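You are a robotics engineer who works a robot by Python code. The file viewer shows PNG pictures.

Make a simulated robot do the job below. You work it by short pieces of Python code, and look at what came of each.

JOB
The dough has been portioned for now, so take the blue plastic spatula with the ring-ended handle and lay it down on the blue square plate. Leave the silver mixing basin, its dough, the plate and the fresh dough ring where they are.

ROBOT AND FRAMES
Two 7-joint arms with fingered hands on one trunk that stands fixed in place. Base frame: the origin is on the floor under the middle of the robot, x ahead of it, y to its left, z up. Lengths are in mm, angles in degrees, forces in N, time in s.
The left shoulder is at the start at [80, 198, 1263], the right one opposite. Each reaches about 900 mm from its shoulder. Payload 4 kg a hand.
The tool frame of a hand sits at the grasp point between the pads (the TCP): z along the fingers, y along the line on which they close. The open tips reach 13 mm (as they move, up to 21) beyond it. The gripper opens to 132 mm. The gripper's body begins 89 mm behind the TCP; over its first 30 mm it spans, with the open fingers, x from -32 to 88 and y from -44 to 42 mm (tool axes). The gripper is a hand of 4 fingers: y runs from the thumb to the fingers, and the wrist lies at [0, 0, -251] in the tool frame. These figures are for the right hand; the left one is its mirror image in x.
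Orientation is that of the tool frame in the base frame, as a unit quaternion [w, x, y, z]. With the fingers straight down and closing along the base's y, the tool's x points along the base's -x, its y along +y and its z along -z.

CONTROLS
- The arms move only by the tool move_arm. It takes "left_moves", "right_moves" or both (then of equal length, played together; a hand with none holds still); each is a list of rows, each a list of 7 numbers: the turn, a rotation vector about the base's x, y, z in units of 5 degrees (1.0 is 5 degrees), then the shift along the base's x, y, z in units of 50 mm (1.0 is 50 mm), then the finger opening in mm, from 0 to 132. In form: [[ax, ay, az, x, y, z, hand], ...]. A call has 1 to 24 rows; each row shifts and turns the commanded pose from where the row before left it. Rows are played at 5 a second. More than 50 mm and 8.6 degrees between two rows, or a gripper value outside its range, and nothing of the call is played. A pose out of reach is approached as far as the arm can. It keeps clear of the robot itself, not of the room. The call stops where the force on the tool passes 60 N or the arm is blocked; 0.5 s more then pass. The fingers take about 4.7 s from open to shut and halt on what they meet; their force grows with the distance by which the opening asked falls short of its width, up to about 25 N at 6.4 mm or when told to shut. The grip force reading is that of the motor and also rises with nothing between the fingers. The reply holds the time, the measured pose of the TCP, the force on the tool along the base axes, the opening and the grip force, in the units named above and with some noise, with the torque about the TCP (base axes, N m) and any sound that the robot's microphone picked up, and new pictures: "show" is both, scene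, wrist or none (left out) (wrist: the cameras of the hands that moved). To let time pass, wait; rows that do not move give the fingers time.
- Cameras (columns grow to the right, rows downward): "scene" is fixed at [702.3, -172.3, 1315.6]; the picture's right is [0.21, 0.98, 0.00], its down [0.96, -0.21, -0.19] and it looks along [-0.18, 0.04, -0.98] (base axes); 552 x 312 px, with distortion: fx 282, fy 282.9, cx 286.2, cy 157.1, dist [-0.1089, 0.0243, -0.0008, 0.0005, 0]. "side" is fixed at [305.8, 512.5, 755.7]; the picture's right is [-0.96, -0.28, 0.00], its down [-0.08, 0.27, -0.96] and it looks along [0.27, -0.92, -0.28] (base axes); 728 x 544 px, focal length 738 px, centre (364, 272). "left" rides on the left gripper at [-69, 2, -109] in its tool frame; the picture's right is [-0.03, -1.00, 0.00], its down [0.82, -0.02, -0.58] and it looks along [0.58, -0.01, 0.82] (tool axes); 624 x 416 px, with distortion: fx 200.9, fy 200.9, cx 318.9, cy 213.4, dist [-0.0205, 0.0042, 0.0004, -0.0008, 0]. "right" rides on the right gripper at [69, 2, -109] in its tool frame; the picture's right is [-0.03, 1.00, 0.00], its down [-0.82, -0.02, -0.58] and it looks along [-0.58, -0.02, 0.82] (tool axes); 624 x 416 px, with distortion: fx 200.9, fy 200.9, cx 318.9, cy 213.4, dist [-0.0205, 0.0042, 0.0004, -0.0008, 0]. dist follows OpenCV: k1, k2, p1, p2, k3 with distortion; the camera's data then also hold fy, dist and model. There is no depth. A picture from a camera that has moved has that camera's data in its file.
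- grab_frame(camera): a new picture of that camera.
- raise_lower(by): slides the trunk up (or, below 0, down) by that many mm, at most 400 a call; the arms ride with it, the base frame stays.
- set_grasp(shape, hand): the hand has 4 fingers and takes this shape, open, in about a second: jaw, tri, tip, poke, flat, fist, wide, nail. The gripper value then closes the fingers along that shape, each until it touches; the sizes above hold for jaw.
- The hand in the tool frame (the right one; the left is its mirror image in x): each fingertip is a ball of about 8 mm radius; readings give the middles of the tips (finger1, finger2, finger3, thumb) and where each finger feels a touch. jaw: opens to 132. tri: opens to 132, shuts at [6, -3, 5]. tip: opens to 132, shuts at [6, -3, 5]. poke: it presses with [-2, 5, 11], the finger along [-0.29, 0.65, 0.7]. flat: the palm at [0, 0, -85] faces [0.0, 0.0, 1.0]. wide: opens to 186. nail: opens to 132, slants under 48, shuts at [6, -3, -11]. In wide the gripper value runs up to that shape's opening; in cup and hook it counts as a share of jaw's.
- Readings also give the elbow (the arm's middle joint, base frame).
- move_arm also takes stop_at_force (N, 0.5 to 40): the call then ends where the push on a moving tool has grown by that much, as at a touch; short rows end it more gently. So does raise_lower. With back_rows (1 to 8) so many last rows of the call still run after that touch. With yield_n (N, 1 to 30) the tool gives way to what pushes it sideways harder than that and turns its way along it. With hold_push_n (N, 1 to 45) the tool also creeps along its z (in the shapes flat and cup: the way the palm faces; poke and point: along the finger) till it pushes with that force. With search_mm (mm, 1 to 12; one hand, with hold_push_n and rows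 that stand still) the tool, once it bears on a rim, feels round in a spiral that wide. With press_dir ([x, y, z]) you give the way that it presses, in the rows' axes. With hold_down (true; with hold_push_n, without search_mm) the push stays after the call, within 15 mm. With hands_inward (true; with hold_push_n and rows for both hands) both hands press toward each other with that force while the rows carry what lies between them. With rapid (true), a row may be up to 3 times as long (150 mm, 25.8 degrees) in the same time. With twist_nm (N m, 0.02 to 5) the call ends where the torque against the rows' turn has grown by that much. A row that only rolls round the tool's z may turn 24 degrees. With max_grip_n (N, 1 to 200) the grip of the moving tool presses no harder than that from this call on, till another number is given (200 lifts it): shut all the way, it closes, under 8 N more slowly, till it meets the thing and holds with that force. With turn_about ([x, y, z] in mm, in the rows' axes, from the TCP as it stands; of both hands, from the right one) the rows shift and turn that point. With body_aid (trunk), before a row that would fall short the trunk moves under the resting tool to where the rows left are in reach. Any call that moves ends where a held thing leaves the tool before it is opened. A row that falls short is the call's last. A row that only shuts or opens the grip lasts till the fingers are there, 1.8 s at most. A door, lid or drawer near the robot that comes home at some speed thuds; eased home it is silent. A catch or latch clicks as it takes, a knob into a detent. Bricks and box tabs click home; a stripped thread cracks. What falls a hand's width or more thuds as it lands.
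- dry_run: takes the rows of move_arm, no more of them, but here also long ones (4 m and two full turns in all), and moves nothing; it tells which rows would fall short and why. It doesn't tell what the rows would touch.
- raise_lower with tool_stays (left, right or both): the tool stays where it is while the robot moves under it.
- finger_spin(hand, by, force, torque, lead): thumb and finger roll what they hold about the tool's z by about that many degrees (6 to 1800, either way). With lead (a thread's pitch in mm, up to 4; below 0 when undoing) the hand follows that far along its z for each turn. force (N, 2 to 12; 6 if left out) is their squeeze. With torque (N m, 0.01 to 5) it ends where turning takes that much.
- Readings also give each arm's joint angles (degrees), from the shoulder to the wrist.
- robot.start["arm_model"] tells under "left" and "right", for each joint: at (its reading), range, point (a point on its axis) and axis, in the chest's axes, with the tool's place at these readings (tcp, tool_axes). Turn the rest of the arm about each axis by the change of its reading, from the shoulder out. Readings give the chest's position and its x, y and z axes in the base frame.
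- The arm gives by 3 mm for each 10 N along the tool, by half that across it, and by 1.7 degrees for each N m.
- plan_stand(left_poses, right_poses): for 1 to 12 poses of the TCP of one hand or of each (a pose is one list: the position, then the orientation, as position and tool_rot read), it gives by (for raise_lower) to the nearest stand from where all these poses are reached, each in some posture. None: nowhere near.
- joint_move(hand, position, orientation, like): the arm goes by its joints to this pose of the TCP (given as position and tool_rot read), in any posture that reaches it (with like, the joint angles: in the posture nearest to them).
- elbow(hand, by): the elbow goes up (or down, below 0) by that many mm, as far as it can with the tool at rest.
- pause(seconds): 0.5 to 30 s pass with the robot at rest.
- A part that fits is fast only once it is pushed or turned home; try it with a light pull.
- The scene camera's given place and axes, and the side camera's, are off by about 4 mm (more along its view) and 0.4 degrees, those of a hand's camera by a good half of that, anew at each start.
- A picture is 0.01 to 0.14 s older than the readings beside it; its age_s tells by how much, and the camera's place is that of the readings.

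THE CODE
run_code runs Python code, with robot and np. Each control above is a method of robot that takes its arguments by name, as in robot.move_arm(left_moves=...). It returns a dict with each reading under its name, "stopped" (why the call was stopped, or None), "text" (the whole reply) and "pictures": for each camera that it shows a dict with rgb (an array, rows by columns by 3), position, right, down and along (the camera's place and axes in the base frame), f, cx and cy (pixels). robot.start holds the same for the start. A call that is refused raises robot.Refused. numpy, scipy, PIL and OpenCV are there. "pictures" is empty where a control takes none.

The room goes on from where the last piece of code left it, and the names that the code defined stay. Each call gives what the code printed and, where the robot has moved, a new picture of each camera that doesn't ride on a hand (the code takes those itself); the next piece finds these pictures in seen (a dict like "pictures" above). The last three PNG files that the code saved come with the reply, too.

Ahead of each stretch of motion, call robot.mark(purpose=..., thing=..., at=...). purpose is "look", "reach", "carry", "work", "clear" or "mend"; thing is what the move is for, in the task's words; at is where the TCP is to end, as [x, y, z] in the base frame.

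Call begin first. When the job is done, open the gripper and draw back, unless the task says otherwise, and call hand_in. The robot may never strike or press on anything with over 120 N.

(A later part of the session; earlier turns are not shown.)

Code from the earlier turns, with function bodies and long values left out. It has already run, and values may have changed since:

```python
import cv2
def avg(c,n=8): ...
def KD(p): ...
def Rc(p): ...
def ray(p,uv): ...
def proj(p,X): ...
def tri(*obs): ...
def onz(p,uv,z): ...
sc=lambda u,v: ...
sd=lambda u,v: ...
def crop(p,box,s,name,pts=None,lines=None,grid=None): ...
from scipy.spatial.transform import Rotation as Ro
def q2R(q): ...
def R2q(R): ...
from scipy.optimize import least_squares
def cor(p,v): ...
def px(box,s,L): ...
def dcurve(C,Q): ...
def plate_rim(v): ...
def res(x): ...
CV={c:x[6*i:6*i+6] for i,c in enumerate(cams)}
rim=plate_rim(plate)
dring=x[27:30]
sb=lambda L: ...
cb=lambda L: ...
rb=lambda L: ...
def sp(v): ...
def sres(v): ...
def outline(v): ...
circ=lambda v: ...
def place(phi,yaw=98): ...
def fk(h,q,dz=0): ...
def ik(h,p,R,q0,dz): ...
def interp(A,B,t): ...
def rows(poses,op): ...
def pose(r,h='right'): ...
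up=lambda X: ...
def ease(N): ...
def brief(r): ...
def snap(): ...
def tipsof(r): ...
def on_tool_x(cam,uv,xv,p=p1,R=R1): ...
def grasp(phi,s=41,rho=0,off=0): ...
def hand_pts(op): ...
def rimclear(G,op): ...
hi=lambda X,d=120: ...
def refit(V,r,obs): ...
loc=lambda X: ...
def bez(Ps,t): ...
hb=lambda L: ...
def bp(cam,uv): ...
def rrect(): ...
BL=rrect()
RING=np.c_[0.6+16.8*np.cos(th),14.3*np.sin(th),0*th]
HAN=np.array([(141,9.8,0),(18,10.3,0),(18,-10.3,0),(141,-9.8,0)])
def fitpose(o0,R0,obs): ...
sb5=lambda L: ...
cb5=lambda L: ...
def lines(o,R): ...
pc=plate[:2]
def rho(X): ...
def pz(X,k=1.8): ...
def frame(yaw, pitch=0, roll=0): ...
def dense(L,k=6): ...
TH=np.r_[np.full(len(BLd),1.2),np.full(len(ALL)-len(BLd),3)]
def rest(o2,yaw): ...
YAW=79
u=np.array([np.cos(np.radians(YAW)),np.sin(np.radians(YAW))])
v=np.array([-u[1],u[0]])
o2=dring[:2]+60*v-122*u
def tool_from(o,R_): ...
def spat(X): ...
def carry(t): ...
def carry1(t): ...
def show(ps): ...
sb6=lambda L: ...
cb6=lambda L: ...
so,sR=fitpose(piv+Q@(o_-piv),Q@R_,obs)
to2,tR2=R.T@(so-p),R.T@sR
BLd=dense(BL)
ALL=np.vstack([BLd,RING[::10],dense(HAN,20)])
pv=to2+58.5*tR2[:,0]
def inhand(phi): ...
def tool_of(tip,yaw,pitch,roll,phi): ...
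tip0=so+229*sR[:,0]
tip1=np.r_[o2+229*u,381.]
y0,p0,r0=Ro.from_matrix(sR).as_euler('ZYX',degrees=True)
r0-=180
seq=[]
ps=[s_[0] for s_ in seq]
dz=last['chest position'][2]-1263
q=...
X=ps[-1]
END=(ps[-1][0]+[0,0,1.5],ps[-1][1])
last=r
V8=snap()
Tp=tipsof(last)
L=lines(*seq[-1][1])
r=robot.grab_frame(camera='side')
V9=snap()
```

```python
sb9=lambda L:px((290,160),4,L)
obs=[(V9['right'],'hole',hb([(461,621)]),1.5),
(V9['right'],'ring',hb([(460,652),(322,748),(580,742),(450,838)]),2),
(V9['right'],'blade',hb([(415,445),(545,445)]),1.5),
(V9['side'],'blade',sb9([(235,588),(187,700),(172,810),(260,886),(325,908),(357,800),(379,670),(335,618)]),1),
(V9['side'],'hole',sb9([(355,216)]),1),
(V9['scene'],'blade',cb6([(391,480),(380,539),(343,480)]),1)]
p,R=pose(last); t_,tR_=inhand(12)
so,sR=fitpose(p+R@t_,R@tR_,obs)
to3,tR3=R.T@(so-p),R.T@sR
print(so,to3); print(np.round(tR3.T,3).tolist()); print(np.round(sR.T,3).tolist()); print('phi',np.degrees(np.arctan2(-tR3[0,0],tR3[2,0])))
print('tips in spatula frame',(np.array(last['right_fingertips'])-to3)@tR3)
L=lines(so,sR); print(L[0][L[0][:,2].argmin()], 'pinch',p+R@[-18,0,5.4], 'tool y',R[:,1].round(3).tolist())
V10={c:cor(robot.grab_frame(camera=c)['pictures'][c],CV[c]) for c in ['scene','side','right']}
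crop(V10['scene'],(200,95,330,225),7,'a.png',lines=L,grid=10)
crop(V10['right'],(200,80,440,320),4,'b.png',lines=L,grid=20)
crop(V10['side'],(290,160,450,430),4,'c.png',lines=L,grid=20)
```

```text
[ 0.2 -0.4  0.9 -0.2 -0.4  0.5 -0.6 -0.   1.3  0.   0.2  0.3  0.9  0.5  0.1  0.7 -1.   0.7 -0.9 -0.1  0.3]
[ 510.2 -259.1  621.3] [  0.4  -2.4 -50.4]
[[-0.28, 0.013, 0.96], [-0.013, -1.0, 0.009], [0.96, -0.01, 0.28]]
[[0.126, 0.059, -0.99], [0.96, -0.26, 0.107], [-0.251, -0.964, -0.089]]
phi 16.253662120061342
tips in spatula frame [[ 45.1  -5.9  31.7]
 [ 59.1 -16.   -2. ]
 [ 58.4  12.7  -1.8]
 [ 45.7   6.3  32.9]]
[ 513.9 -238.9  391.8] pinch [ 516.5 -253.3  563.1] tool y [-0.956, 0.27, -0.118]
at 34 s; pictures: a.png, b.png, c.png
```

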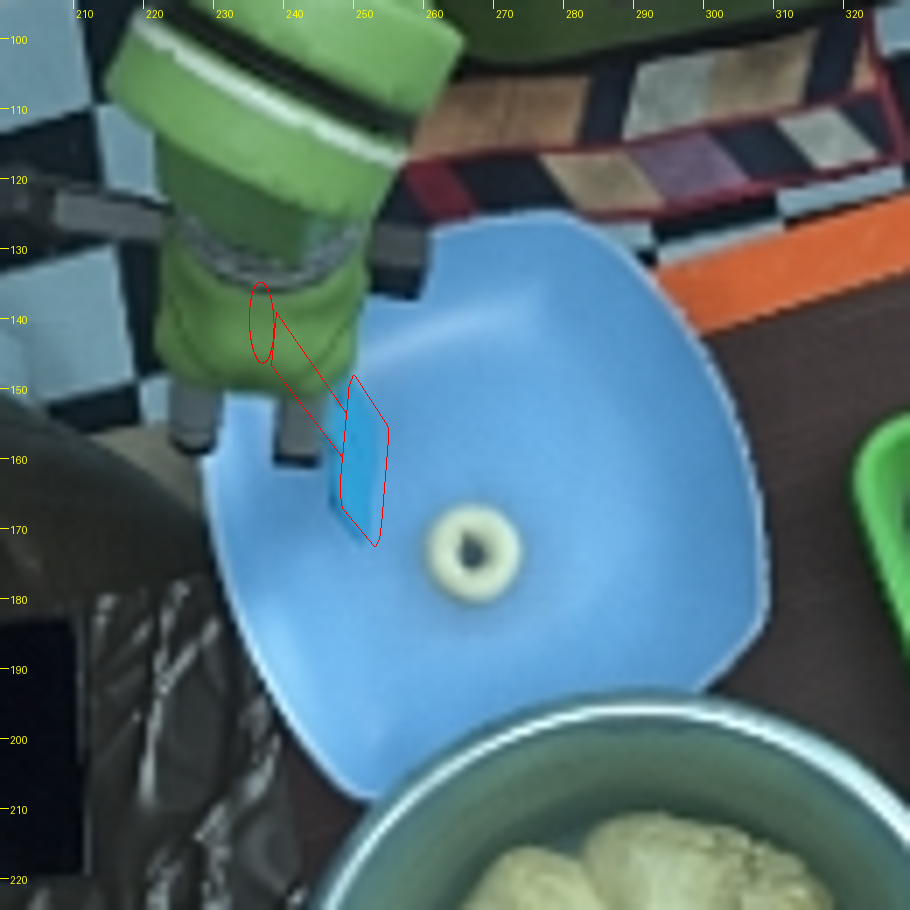

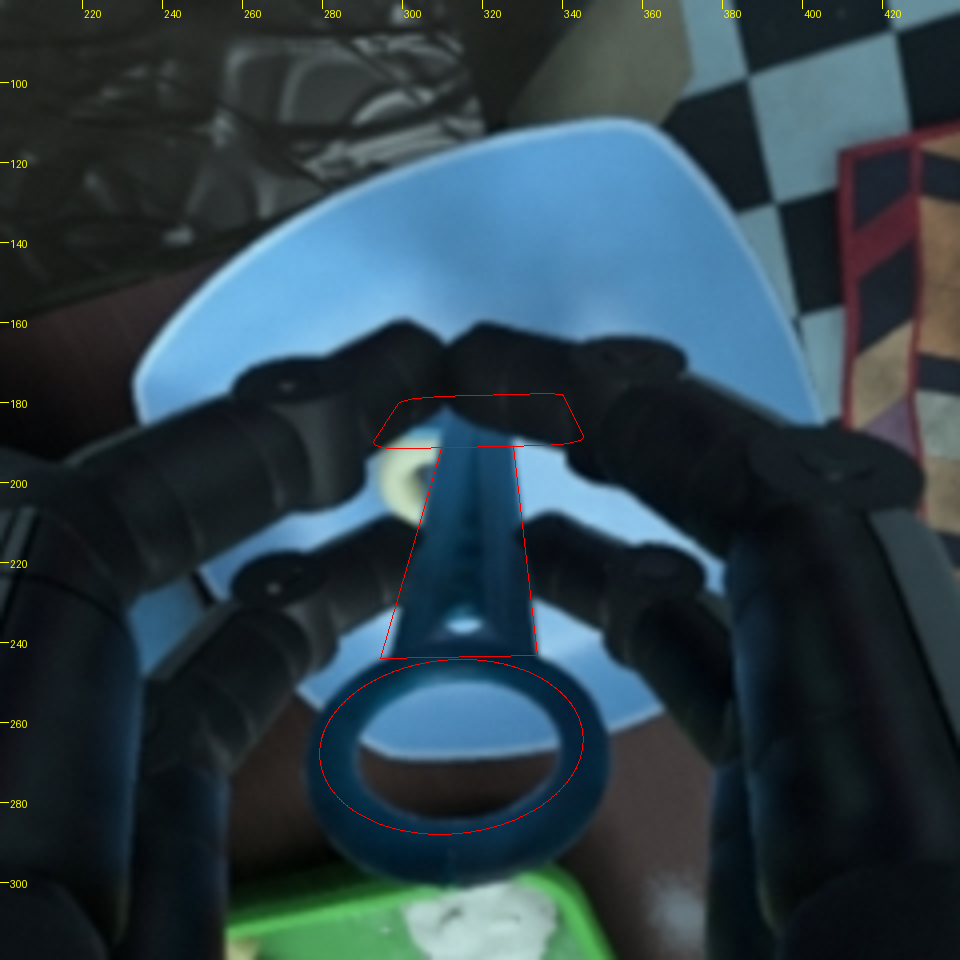

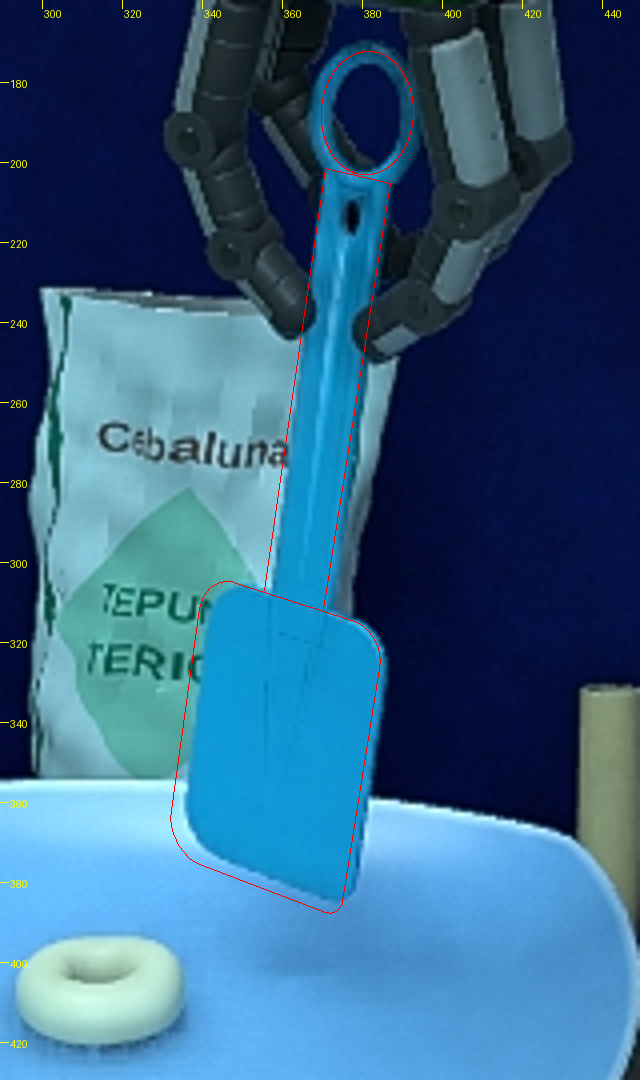

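```python
import time
pv=np.array([-18,0,5.4]); LT=170.3
def inhand(phi):
    c,s=np.cos(np.radians(phi)),np.sin(np.radians(phi)); R_=np.array([[-s,0,c],[0,-1,0],[c,0,s]]).T
    return pv-58.7*R_[:,0],R_
GS=np.array([(s_,w_,0) for s_ in np.arange(146,229,5.) for w_ in np.arange(-26,27,6.5)])
def est_phi(r):
    p,R=pose(r); phis=np.arange(-25,75,1.); sc_=np.zeros(len(phis))
    W=np.vstack([p+(inhand(f_)[0]+GS@inhand(f_)[1].T)@R.T for f_ in phis])
    for c in ('scene','side'):
        V=cor(robot.grab_frame(camera=c)['pictures'][c],CV[c]); im=V['rgb'].astype(np.float32)
        m=cv2.GaussianBlur((((im[...,1]-im[...,0])/(im[...,1]+1)>.62)&(im[...,2]>150)&(im[...,1]>115)).astype(np.float32),(0,0),1.5)
        uv=proj(V,W).reshape(len(phis),-1,2).astype(np.float32)
        sc_+=cv2.remap(m,uv[...,0],uv[...,1],cv2.INTER_LINEAR).mean(1)
    f_=phis[sc_.argmax()]; a_=R@inhand(f_)[1][:,0]
    return f_,np.degrees(np.arctan2(a_[:2]@u,-a_[2])),sc_.max()
t0=time.time(); print(est_phi(last),time.time()-t0)
# hand pose from the pinch's place on the laying line: h along u from the final ring centre
def hand(h,z,tilt,roll=0,side=0):
    R=frame(YAW,0,roll)@inhand(90+tilt)[1].T
    return np.r_[o2+h*u+side*v,z]-R@pv,R
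p,R=pose(last); pin=p+R@pv; print('now h,side',(pin[:2]-o2)@u,(pin[:2]-o2)@v,pin[2])
pe=END[0]+END[1]@pv; print('end',(pe[:2]-o2)@u,(pe[:2]-o2)@v,pe[2],np.degrees(Ro.from_matrix(hand(58,395,-20.7,9)[1]@END[1].T).as_rotvec()))
def gap(X,lean,tilt):
    t_,R_=inhand(lean+tilt); W=X[0]+(t_+BLd@R_.T)@X[1].T; return (W[:,2]-pz(W)).min(),rho(W[BLd[:,0]>200])[0].max(),np.linalg.norm(W-dring,axis=1).min()-24
for h,z in [(138,539),(134,528),(130,522),(120,516)]:
    print(h,z,hand(h,z,-19)[0],[(l,)+tuple(round(float(x),k) for x,k in zip(gap(hand(h,z,-19),l,-19),(0,2,0))) for l in (0,10,15,20,25,30,34)])
```

```text
(np.float64(12.0), np.float64(0.39327952526001964), np.float64(1.6388983726501465)) 5.493894338607788
now h,side 69.80676911400741 -11.929419872743555 563.1143689139868
end 58.988264125586205 -1.1520162827739797 395.826998328589 [ 0.4  2.6 -0.5]
138 539 [ 514.2 -202.5  538.2] [(0, 6.0, 0.48, 11.0), (10, 8.0, 0.55, 30.0), (15, 9.0, 0.64, 42.0), (20, 10.0, 0.73, 54.0), (25, 11.0, 0.81, 66.0), (30, 11.0, 0.89, 78.0), (34, 11.0, 0.96, 87.0)]
134 528 [ 513.5 -206.4  527.2] [(0, -5.0, 0.48, 8.0), (10, -3.0, 0.53, 25.0), (15, -1.0, 0.61, 36.0), (20, 0.0, 0.7, 47.0), (25, 1.0, 0.78, 59.0), (30, 2.0, 0.86, 69.0), (34, 3.0, 0.93, 78.0)]
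130 522 [ 512.7 -210.3  521.2] [(0, -11.0, 0.48, 7.0), (10, -9.0, 0.51, 21.0), (15, -6.0, 0.59, 31.0), (20, -5.0, 0.68, 42.0), (25, -3.0, 0.76, 53.0), (30, -2.0, 0.84, 63.0), (34, -1.0, 0.9, 71.0)]
120 516 [ 510.8 -220.2  515.2] [(0, -17.0, 0.49, 6.0), (10, -15.0, 0.48, 14.0), (15, -12.0, 0.53, 22.0), (20, -9.0, 0.61, 32.0), (25, -6.0, 0.7, 42.0), (30, -4.0, 0.78, 53.0), (34, -2.0, 0.84, 60.0)]
at 36 s; pictures: none, as the robot has not moved
```

```python
def play(ps,op=0,**kw):
    global last
    for k in range(8):
        r=robot.move_arm(right_moves=rows(ps,op),**kw); last=r
        print('t',r['t'],r['stopped'],r['right_position'],r['right_wrist_force'],r['right_opening'],r['right_finger_force'],r.get('right_touch'))
        if r['stopped'] is None: return True
        tc=r.get('right_touch') or [None]*4
        if 'left the tool' not in r['stopped'] or tc[1] is None or tc[2] is None: return False
        X=pose(r); d=[np.linalg.norm(X[0]-Y[0])+100*Ro.from_matrix(X[1]@Y[1].T).magnitude() for Y in ps]; i=int(np.argmin(d))
        if d[-1]<2.5: return True
        ps=[X]+ps[min(i+1,len(ps)-1):]
    return False
def pin_interp(A,B,t,tz=None):
    R=interp(A,B,t)[1]; pa,pb=A[0]+A[1]@pv,B[0]+B[1]@pv; p=pa+(pb-pa)*t
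    if tz is not None: p[2]=pa[2]+(pb[2]-pa[2])*tz
    return p-R@pv,R
A=pose(last); H1=hand(118,540,-20.7,0,3)
ps=[pin_interp(A,H1,t,t*t) for t in ease(7)]
chk=[]
for X in ps:
    tl=np.degrees(np.arctan2(-X[1][:2,2]@u,-X[1][2,2])); chk.append([gap(X,l,tl) for l in (0,(11-tl)/2,11-tl)])
chk=np.array(chk); print('gap',chk[...,0].min(1),'dough',chk[...,2].min(1))
assert chk[...,0].min()>4 and chk[...,2].min()>4
robot.mark(purpose='mend',thing='blue plastic spatula',at=[float(x) for x in END[0]])
ok=play(ps)
if ok:
    f_,lean,sc_=est_phi(last); print('phi',f_,'lean',lean,'score',sc_)
    if lean>=15 and sc_>1.2:
        tw=min(lean-5.5,22); hv=113+LT*np.sin(np.radians(tw)); zv=float(pz(np.r_[o2+hv*u+29*v,0]))+.5
        arc=lambda d:hand(hv-LT*np.sin(np.radians(d)),zv+LT*np.cos(np.radians(d)),-20.7,0,2)
        ps=[H1 if last['stopped'] is None else pose(last)]
        ps+=[pin_interp(H1,arc(tw),t) for t in (.25,.5,.75,1)]+[arc(d) for d in np.linspace(tw,tw+8,6)[1:]]
        print('tw',tw,'hv',hv,'zv',zv)
        ok=play(ps,stop_at_force=4); cmd=ps[-1]; print(est_phi(last))
V10={c:cor(robot.grab_frame(camera=c)['pictures'][c],CV[c]) for c in ['scene','side','right']}
crop(V10['scene'],(200,95,330,225),7,'a.png',lines=[rim],grid=10)
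crop(V10['right'],(200,80,440,320),4,'b.png',grid=20)
crop(V10['side'],(250,180,460,470),4,'c.png',lines=[rim],grid=20)
```

```text
gap [28.  27.9 27.2 24.8 20.6 15.   9.8  6.7] dough [35.7 28.3 13.3  6.4  6.3 10.4  9.7 10.2]
t 37.6 None [507.8, -223.2, 539.8] [0.5, -1.0, 0.2] 11.1 9.7 [None, [-18.4, 9.6, 4.1], [-18.2, -8.0, 4.9], None]
phi -3.0 lean 17.91535630806768 score 1.8254746794700623
tw 12.415356308067679 hv 149.61400363264366 zv 363.5
t 40.1 None [502.7, -249.7, 523.3] [-0.3, -0.7, 2.2] 11.6 2.7 [None, [-18.0, 9.1, 4.9], [-18.0, -7.9, 4.7], None]
(np.float64(-3.0), np.float64(17.91535630806768), np.float64(1.8482192158699036))
at 41 s; pictures: scene, side, a.png, b.png, c.png
```

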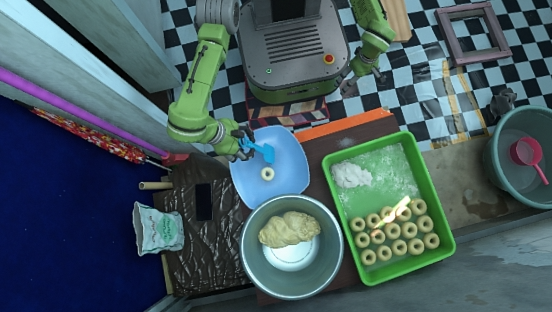

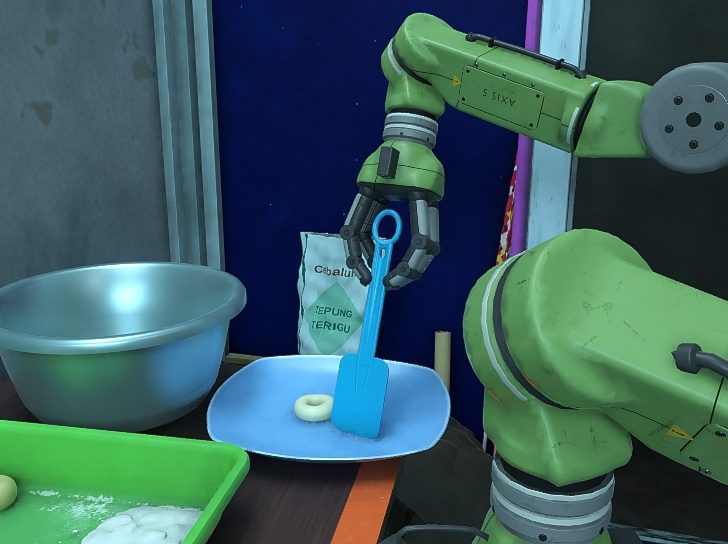

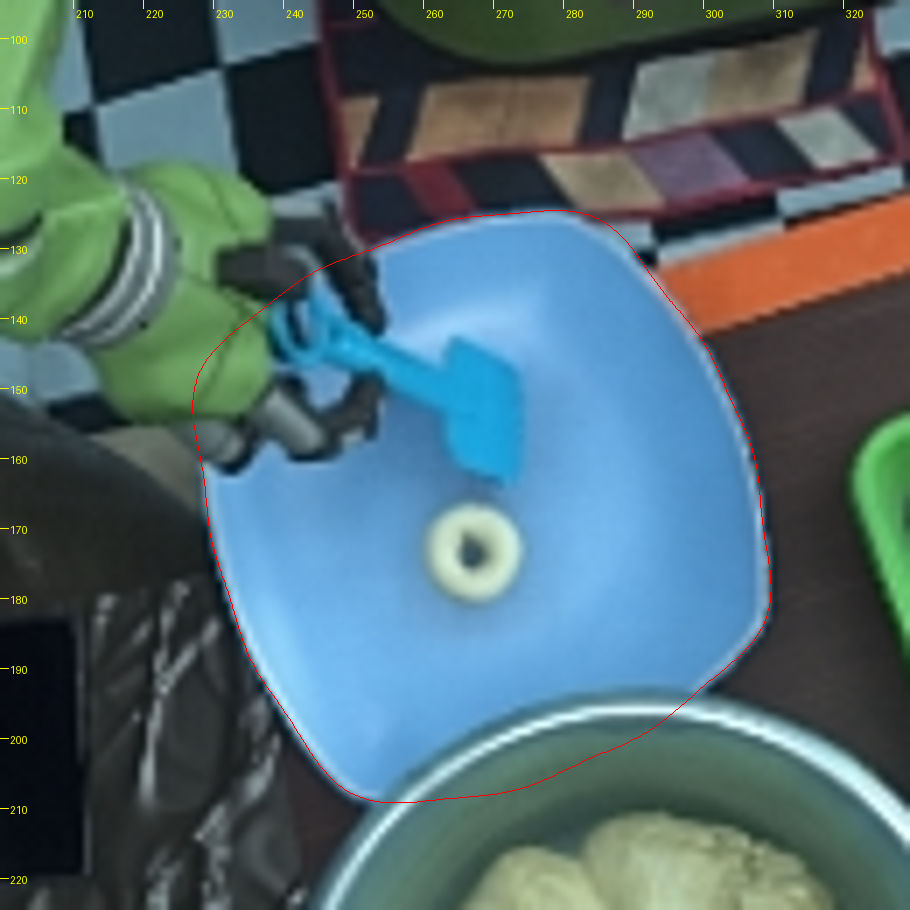

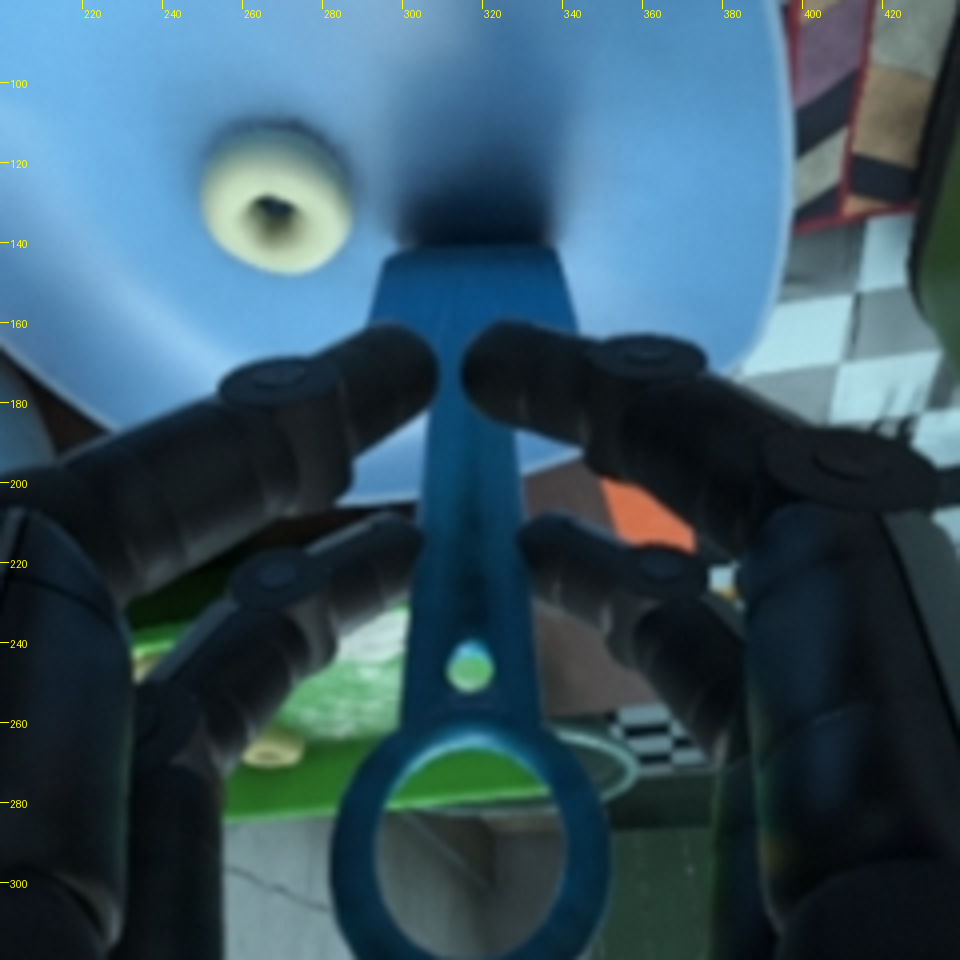

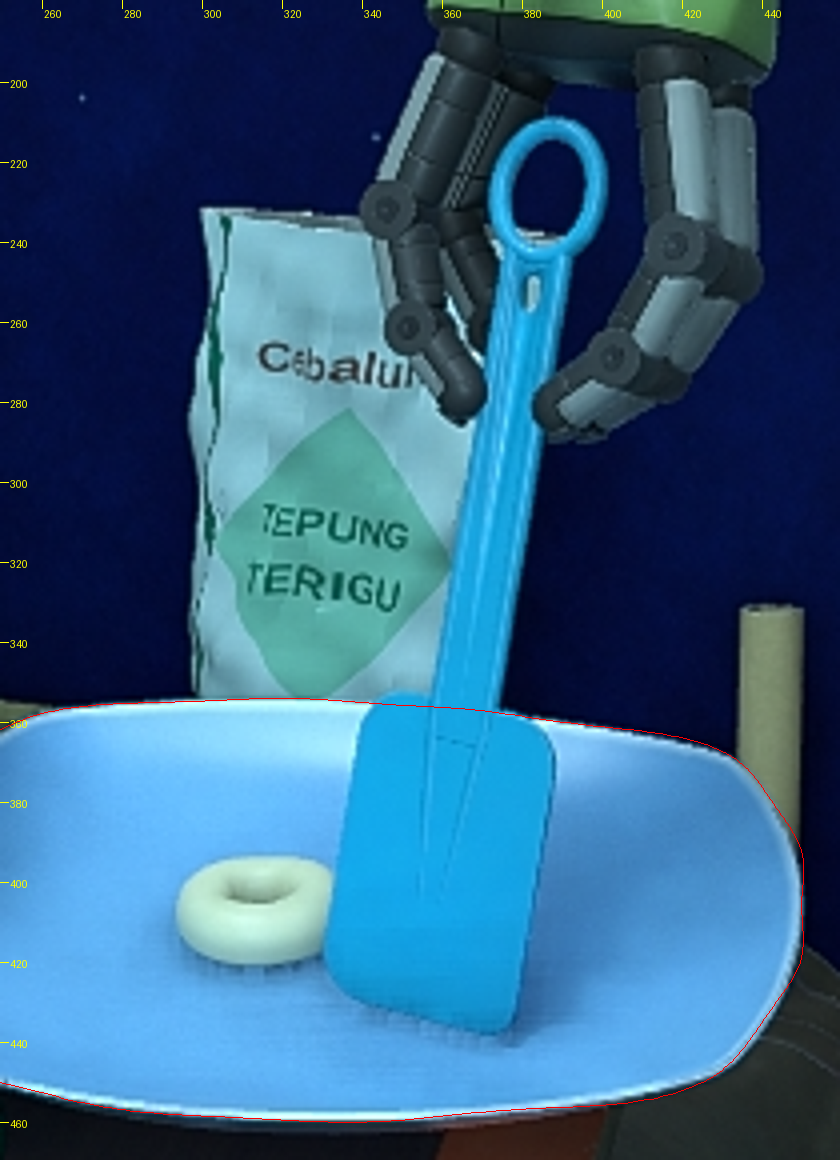

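```python
pin=cmd[0]+cmd[1]@pv; h0=(pin[:2]-o2)@u; z0=pin[2]
hv=h0+LT*np.sin(np.radians(17)); zv=z0-LT*np.cos(np.radians(17)); print(h0,z0,hv,zv)
pts=[(hv-(LT+m)*np.sin(np.radians(d)),zv+(LT+m)*np.cos(np.radians(d)),0,3) for d,m in zip(np.linspace(17,50,40),np.minimum(np.linspace(0,8,40),1.5))]
pts[0]=(h0,z0,0,2)
e=np.array(pts[-1])
pts+=[bez([e,e+[-20,-24,0,1],[8,428,2,4],[58.5,397,9,0]],t) for t in np.linspace(0,1,50)[1:]]
pts=np.array(pts); sl=np.r_[0,np.cumsum(np.linalg.norm(np.diff(pts[:,:2],axis=0),axis=1))]
Q=np.array([[np.interp(t*sl[-1],sl,pts[:,k]) for k in range(4)] for t in ease(20)])
ps=[hand(h,z,-20.7,ro,sd_) for h,z,ro,sd_ in Q]; ps[0]=cmd
mg=[]
for X,q_ in zip(ps,Q):
    l=next(l for l in np.arange(10,95,.5) if gap(X,l,-20.7)[0]>=0)
    Tw=X[0]+np.array([[18,8,4.5],[18,-8,4.5]])@X[1].T; W=np.vstack([Tw+8*np.array([np.sin(k)*u[0],np.sin(k)*u[1],-np.cos(k)]) for k in np.linspace(-1.2,1.2,13)])
    mg.append((W[:,2]-pz(W)).min()); print(q_,'lean',l,'tip h',round(q_[0]+LT*np.sin(np.radians(l))),'dough',round(gap(X,l,-20.7)[2]),'finger gap',round(mg[-1],1))
d=robot.dry_run(right_moves=rows(ps,0)); print(d['text'])
assert 'every row is in reach' in d['text'] and min(mg)>1.5
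robot.mark(purpose='carry',thing='blue plastic spatula',at=[float(x) for x in ps[-1][0]])
ok=play(ps); cmd=ps[-1]
V11={c:cor(robot.grab_frame(camera=c)['pictures'][c],CV[c]) for c in ['scene','side','right']}
crop(V11['scene'],(200,95,330,225),7,'a.png',lines=[rim],grid=10)
crop(V11['right'],(160,60,480,330),3,'b.png',lines=[rim],grid=20)
crop(V11['side'],(270,300,470,480),5,'c.png',lines=[rim],grid=20)
```

```text
90.20940528645849 523.1032070333439 140.00030660074057 360.24450709283894
[ 90.2 523.1   0.    2. ] lean 20.0 tip h 148 dough 15 finger gap 139.2
[ 86.8 522.3   0.    3. ] lean 21.0 tip h 148 dough 15 finger gap 137.9
[ 81.7 521.    0.    3. ] lean 22.0 tip h 146 dough 14 finger gap 135.8
[ 74.9 519.    0.    3. ] lean 24.0 tip h 144 dough 13 finger gap 132.4
[ 66.9 515.7   0.    3. ] lean 26.5 tip h 143 dough 12 finger gap 126.9
[ 57.7 511.1   0.    3. ] lean 30.0 tip h 143 dough 12 finger gap 119.0
[ 47.8 505.2   0.    3. ] lean 33.5 tip h 142 dough 11 finger gap 108.4
[ 37.4 498.    0.    3. ] lean 38.0 tip h 142 dough 11 finger gap 94.5
[ 26.9 489.5   0.    3. ] lean 42.5 tip h 142 dough 11 finger gap 80.2
[ 16.7 479.9   0.    3. ] lean 47.0 tip h 141 dough 10 finger gap 72.9
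[  7.2 469.1   0.    3.1] lean 51.5 tip h 140 dough 10 finger gap 1449.2
[  1.  456.3   0.3   3.5] lean 57.0 tip h 144 dough 10 finger gap 1436.4
[  3.2 442.6   1.2   3.5] lean 62.5 tip h 154 dough 12 finger gap 1422.6
[ 11.  431.7   2.5   3.2] lean 66.5 tip h 167 dough 13 finger gap 1411.5
[ 20.3 423.1   3.8   2.7] lean 70.0 tip h 180 dough 13 finger gap 14.7
[ 29.4 416.1   5.    2.1] lean 73.5 tip h 193 dough 13 finger gap 6.7
[ 37.8 410.2   6.2   1.5] lean 76.5 tip h 203 dough 13 finger gap 6.2
[ 45.1 405.4   7.2   1. ] lean 79.5 tip h 213 dough 14 finger gap 6.0
[ 51.1 401.6   8.    0.6] lean 81.5 tip h 219 dough 16 finger gap 5.6
[ 55.6 398.8   8.6   0.2] lean 83.0 tip h 225 dough 17 finger gap 5.1
[ 58.5 397.    9.    0. ] lean 84.5 tip h 228 dough 19 finger gap 4.6
every row is in reach
right fingertips at the last pose, as now bent (base frame): [[488.0, -295.0, 389.0], [489.0, -260.0, 401.0], [517.0, -266.0, 397.0], [505.0, -298.0, 385.0]]
t 47.0 None [499.1, -282.7, 398.2] [-0.4, -0.6, 0.0] 13.3 4.5 [None, [-17.3, 9.5, 5.1], [-19.5, -8.6, 4.9], None]
at 47 s; pictures: scene, side, a.png, b.png, c.png
```

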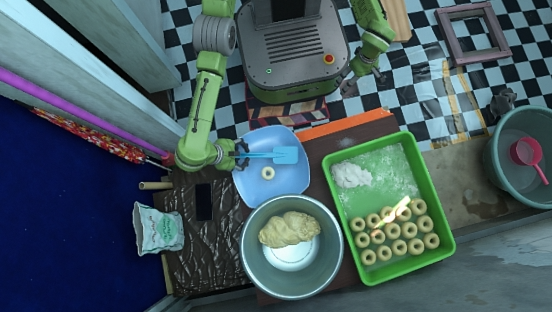

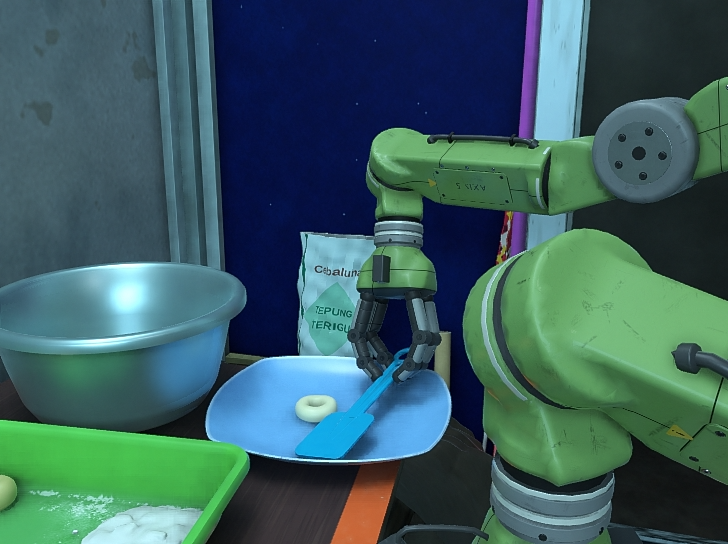

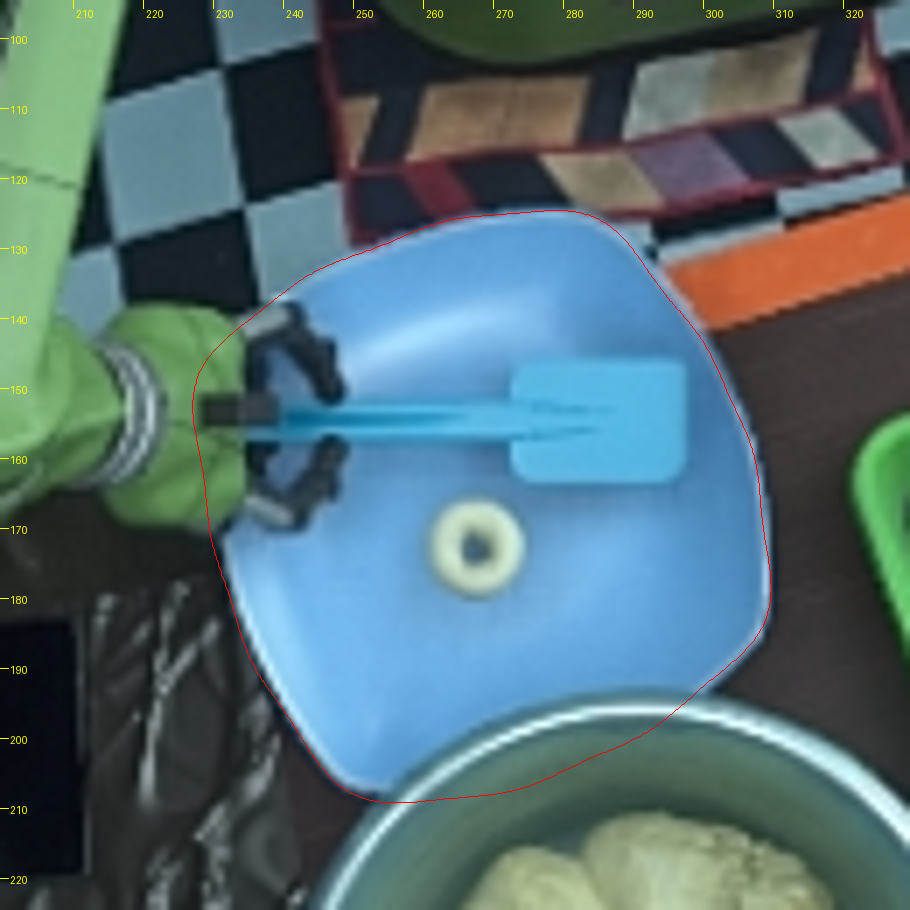

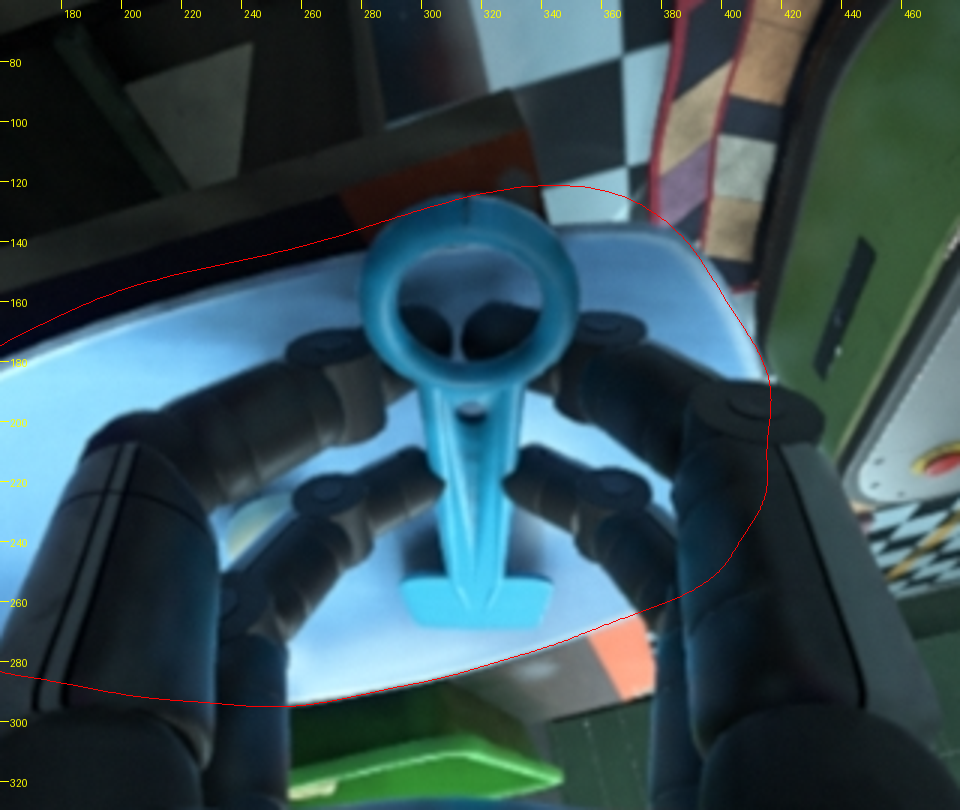

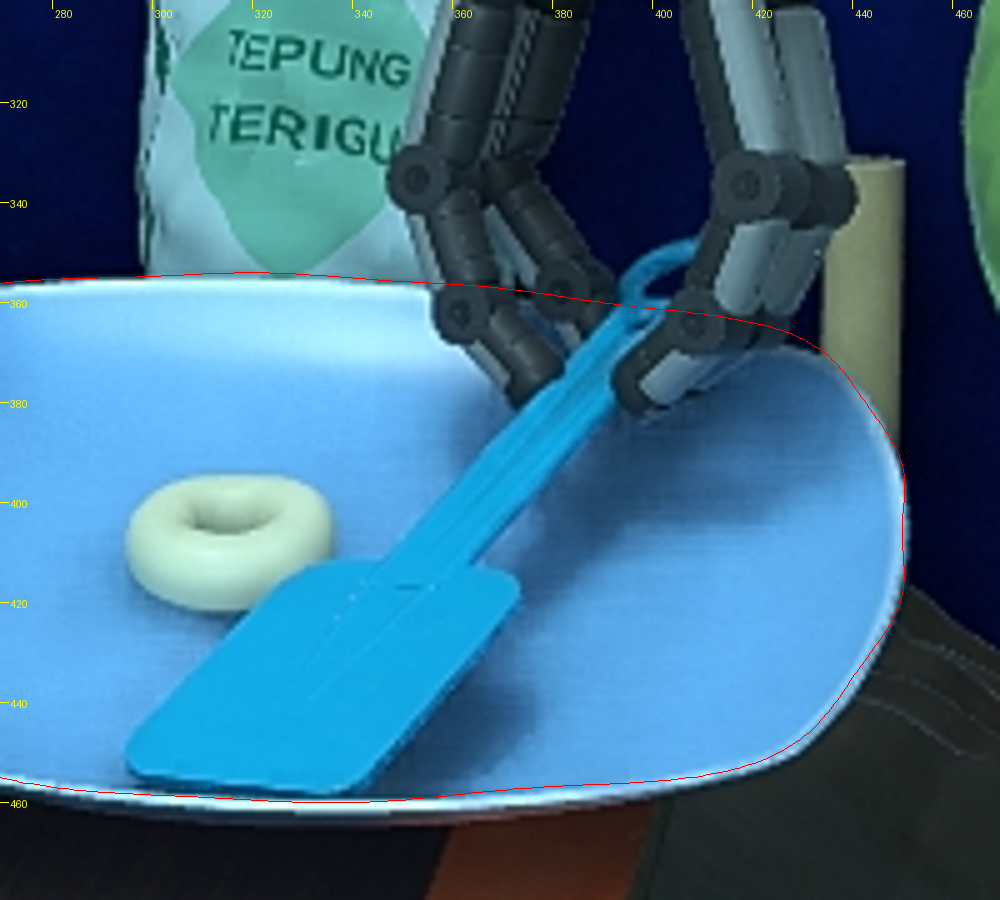

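```python
E2=(cmd[0]+np.r_[5*u,-3.5],cmd[1])
robot.mark(purpose='carry',thing='blue plastic spatula',at=[float(x) for x in E2[0]])
ok=play([cmd,interp(cmd,E2,.55),E2]); cmd=E2
UP=(cmd[0]+np.array([-35,-10,170.]),cmd[1])
robot.mark(purpose='clear',thing='blue plastic spatula',at=[float(x) for x in UP[0]])
r=robot.move_arm(right_moves=[[0,0,0,0,0,0,36]]); brief(r); print(r.get('right_touch'),[l for l in r['text'].split('\n') if 'sound' in l]); last=r
V12={c:cor(robot.grab_frame(camera=c)['pictures'][c],CV[c]) for c in ['scene','side','right']}
crop(V12['scene'],(200,95,330,225),7,'a.png',lines=[rim],grid=10)
crop(V12['right'],(160,60,480,330),3,'b.png',grid=20)
crop(V12['side'],(270,300,470,480),5,'c.png',lines=[rim],grid=20)
```

```text
t 47.9 None [500.4, -276.8, 393.0] [0.6, -0.4, 0.6] 12.5 7.2 [[18.2, 11.0, -8.0], [-17.8, 9.3, 5.1], [-19.2, -8.3, 4.7], [22.2, -10.7, 2.7]]
stopped: None
  t 50.1
  right_position [500.8, -277.5, 395.7]
  right_tool_rot [0.088, -0.615, 0.765, 0.171]
  right_wrist_force [1.1, 0.1, 3.6]
  right_moment [-0.12, -0.06, 0.03]
  right_opening 35.2
  right_finger_force 0.1
  right_fingertips [[17.9, 26.0, 4.8], [-18.4, 26.7, 4.6], [-18.8, -26.5, 5.3], [17.5, -27.0, 6.0]]
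  right_joint angles [21.4, 3.4, 51.1, 33.8, 62.4, -124.8, -143.8]
  left_position [306.7, 170.3, 384.0]
  chest position [0.0, 0.7, 909.1]
[None, None, None, [22.8, -30.2, 14.5]] []
at 50 s; pictures: scene, side, a.png, b.png, c.png
```

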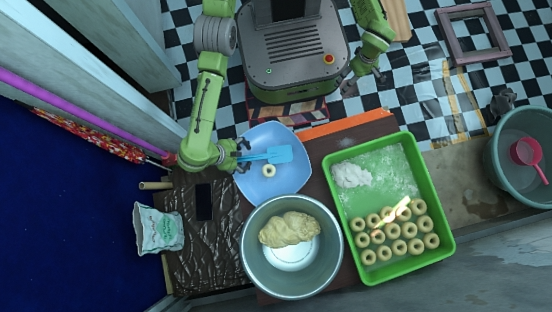

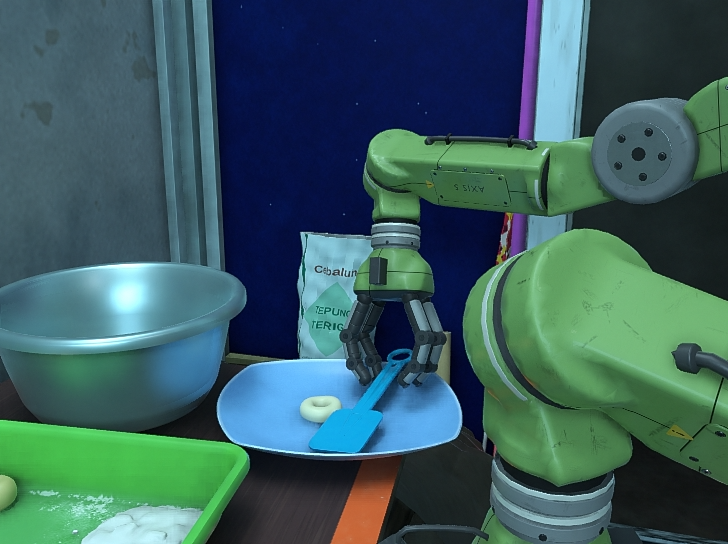

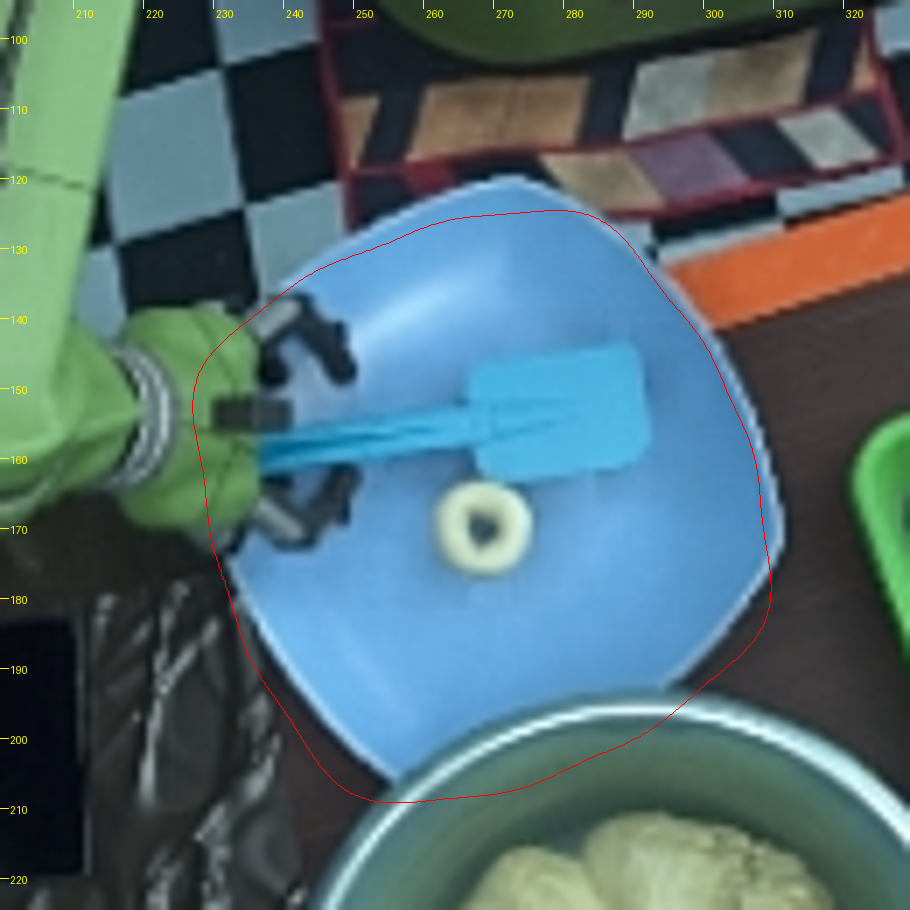

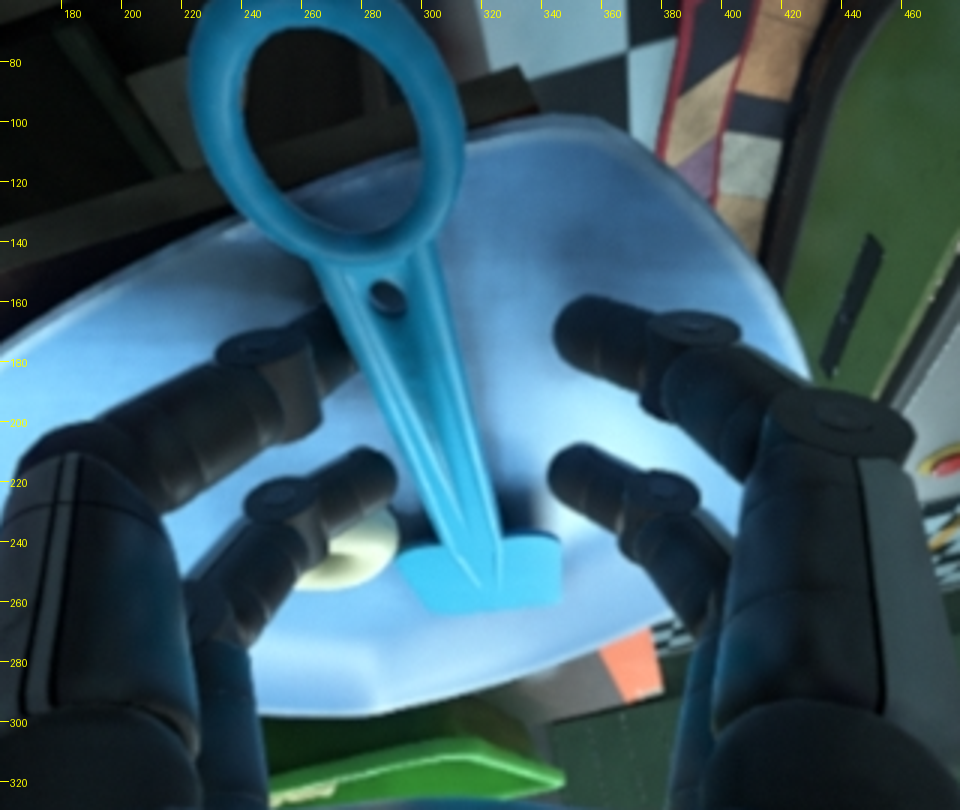

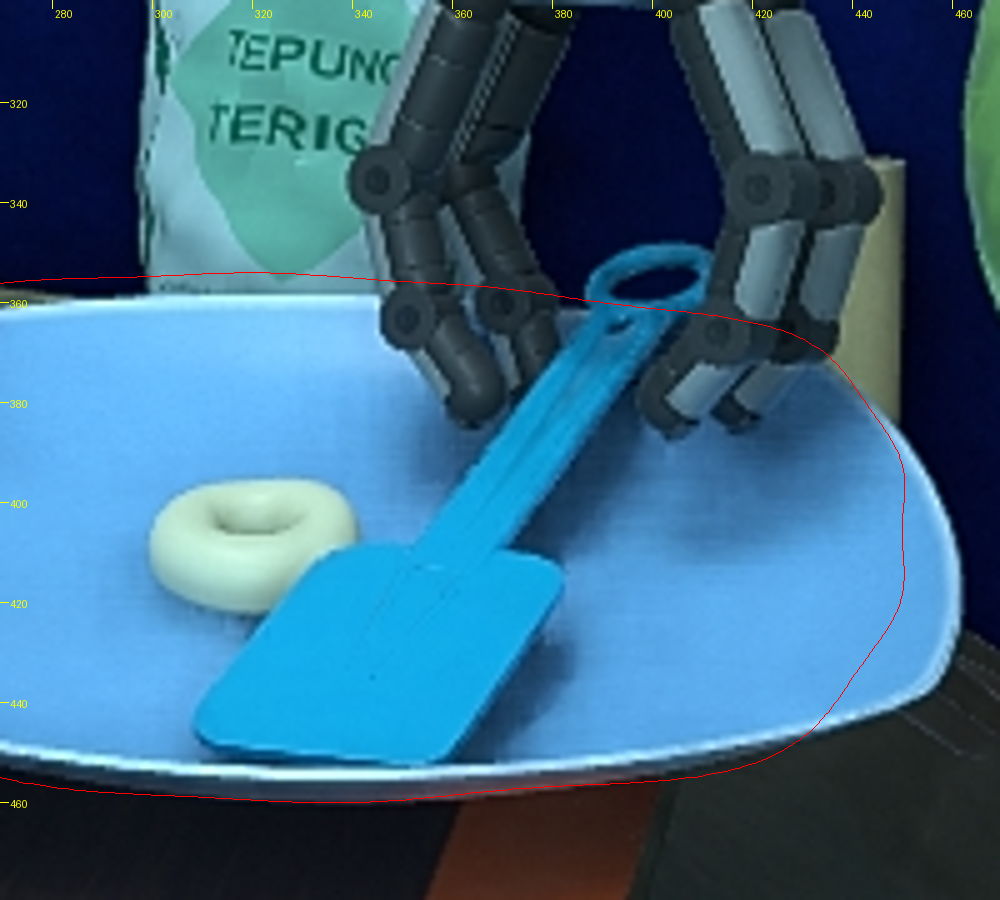

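```python
V13=snap()
hb3=lambda L:px((160,60),3,L); sb12=lambda L:px((270,300),5,L)
obs=[(V13['right'],'hole',hb3([(387,298)]),1),
(V13['right'],'ring',hb3([(215,100),(443,150),(355,250),(310,10)]),2),
(V13['right'],'blade',hb3([(420,545),(530,535),(450,613),(540,607),(412,585),(561,575)]),1.2),
(V13['side'],'blade',sb12([(370,545),(260,632),(195,725),(310,757),(425,765),(505,675),(564,580),(520,552)]),1),
(V13['side'],'hole',sb12([(619,321)]),1.5),
(V13['scene'],'blade',cb6([(646,400),(550,352),(560,473),(473,450)]),1)]
so,sR=fitpose(np.r_[o2+[15,-15],398],frame(86,5,9),obs)
p,R=pose(last); print(so,Ro.from_matrix(sR).as_euler('ZYX',degrees=True))
Tp=tipsof(last); print(Tp); print('tips in spatula frame',(Tp-so)@sR)
def fitplate(obs):
    c0=np.r_[pc,360.]
    F=lambda x:(rim-c0)@Ro.from_rotvec(np.radians(x[3:])).as_matrix().T+c0+x[:3]
    r=least_squares(lambda x:np.concatenate([dcurve(proj(c,F(x)),Q)/s for c,Q,s in obs]),[-5,4,0,0,0,10.]); print('plate',r.x,r.fun); return F(r.x),r.x
rim2,pl2=fitplate([(V13['scene'],cb6([(330,245),(420,200),(510,175),(600,208),(690,290),(755,400),(784,520),(745,610),(680,675),(370,765),(290,680),(235,590)]),1),
(V13['side'],sb12([(20,307),(200,295),(360,295),(880,405),(940,500),(961,610),(920,695),(750,745),(550,772),(250,776),(20,752)]),1.3)])
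L=lines(so,sR)+[rim2]
crop(V13['scene'],(200,95,330,225),7,'a.png',lines=L,grid=10)
crop(V13['right'],(160,30,480,330),3,'b.png',lines=L,pts=Tp,grid=20)
crop(V13['side'],(340,320,460,410),9,'c.png',pts=Tp,grid=20)
print('rim in spatula frame near handle',[x for x in ((rim2-so)@sR)[::3] if abs(x[1])<18 and x[0]<60])
```

```text
[ 0.2  1.9  1.  -0.1 -0.7  2.5 -0.2 -1.3  0.5  1.1  0.6  0.7 -0.6 -0.8  0.5  1.5  0.9 -0.4  0.3  0.1 -0.4  1.   0.5 -0.   0.7 -0.1]
[ 504.3 -340.7  392.9] [  85.5    4.1 -170.8]
[[ 471.1 -287.2  389.1]
 [ 478.7 -254.1  401.9]
 [ 530.4 -263.3  393.2]
 [ 522.6 -296.2  380. ]]
tips in spatula frame [[ 50.9 -36.7   6.2]
 [ 83.5 -34.2  -9.6]
 [ 78.9  18.8  -9.1]
 [ 46.5  16.1   7.2]]
plate [-11.4   5.    3.3   2.6  -0.7   8.8] [ 0.4 -0.   0.3 -0.1  0.5  0.4 -0.1  0.2 -0.4  0.   0.1  0.7 -0.1 -0.1  0.3 -0.1 -0.4  0.2 -0.2  0.1  0.2 -0.4  0.2]
rim in spatula frame near handle [array([  5.5, -17.4,   9.7]), array([  5.8, -13.5,   9. ]), array([ 6.3, -9.5,  8.3]), array([ 7.1, -5.6,  7.5]), array([ 7.9, -1.7,  6.8]), array([8.9, 2.1, 6. ]), array([9.9, 5.8, 5.3]), array([10.8,  9.4,  4.6]), array([11.7, 13. ,  3.9]), array([12.4, 16.5,  3.3])]
at 50 s; pictures: a.png, b.png, c.png
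```

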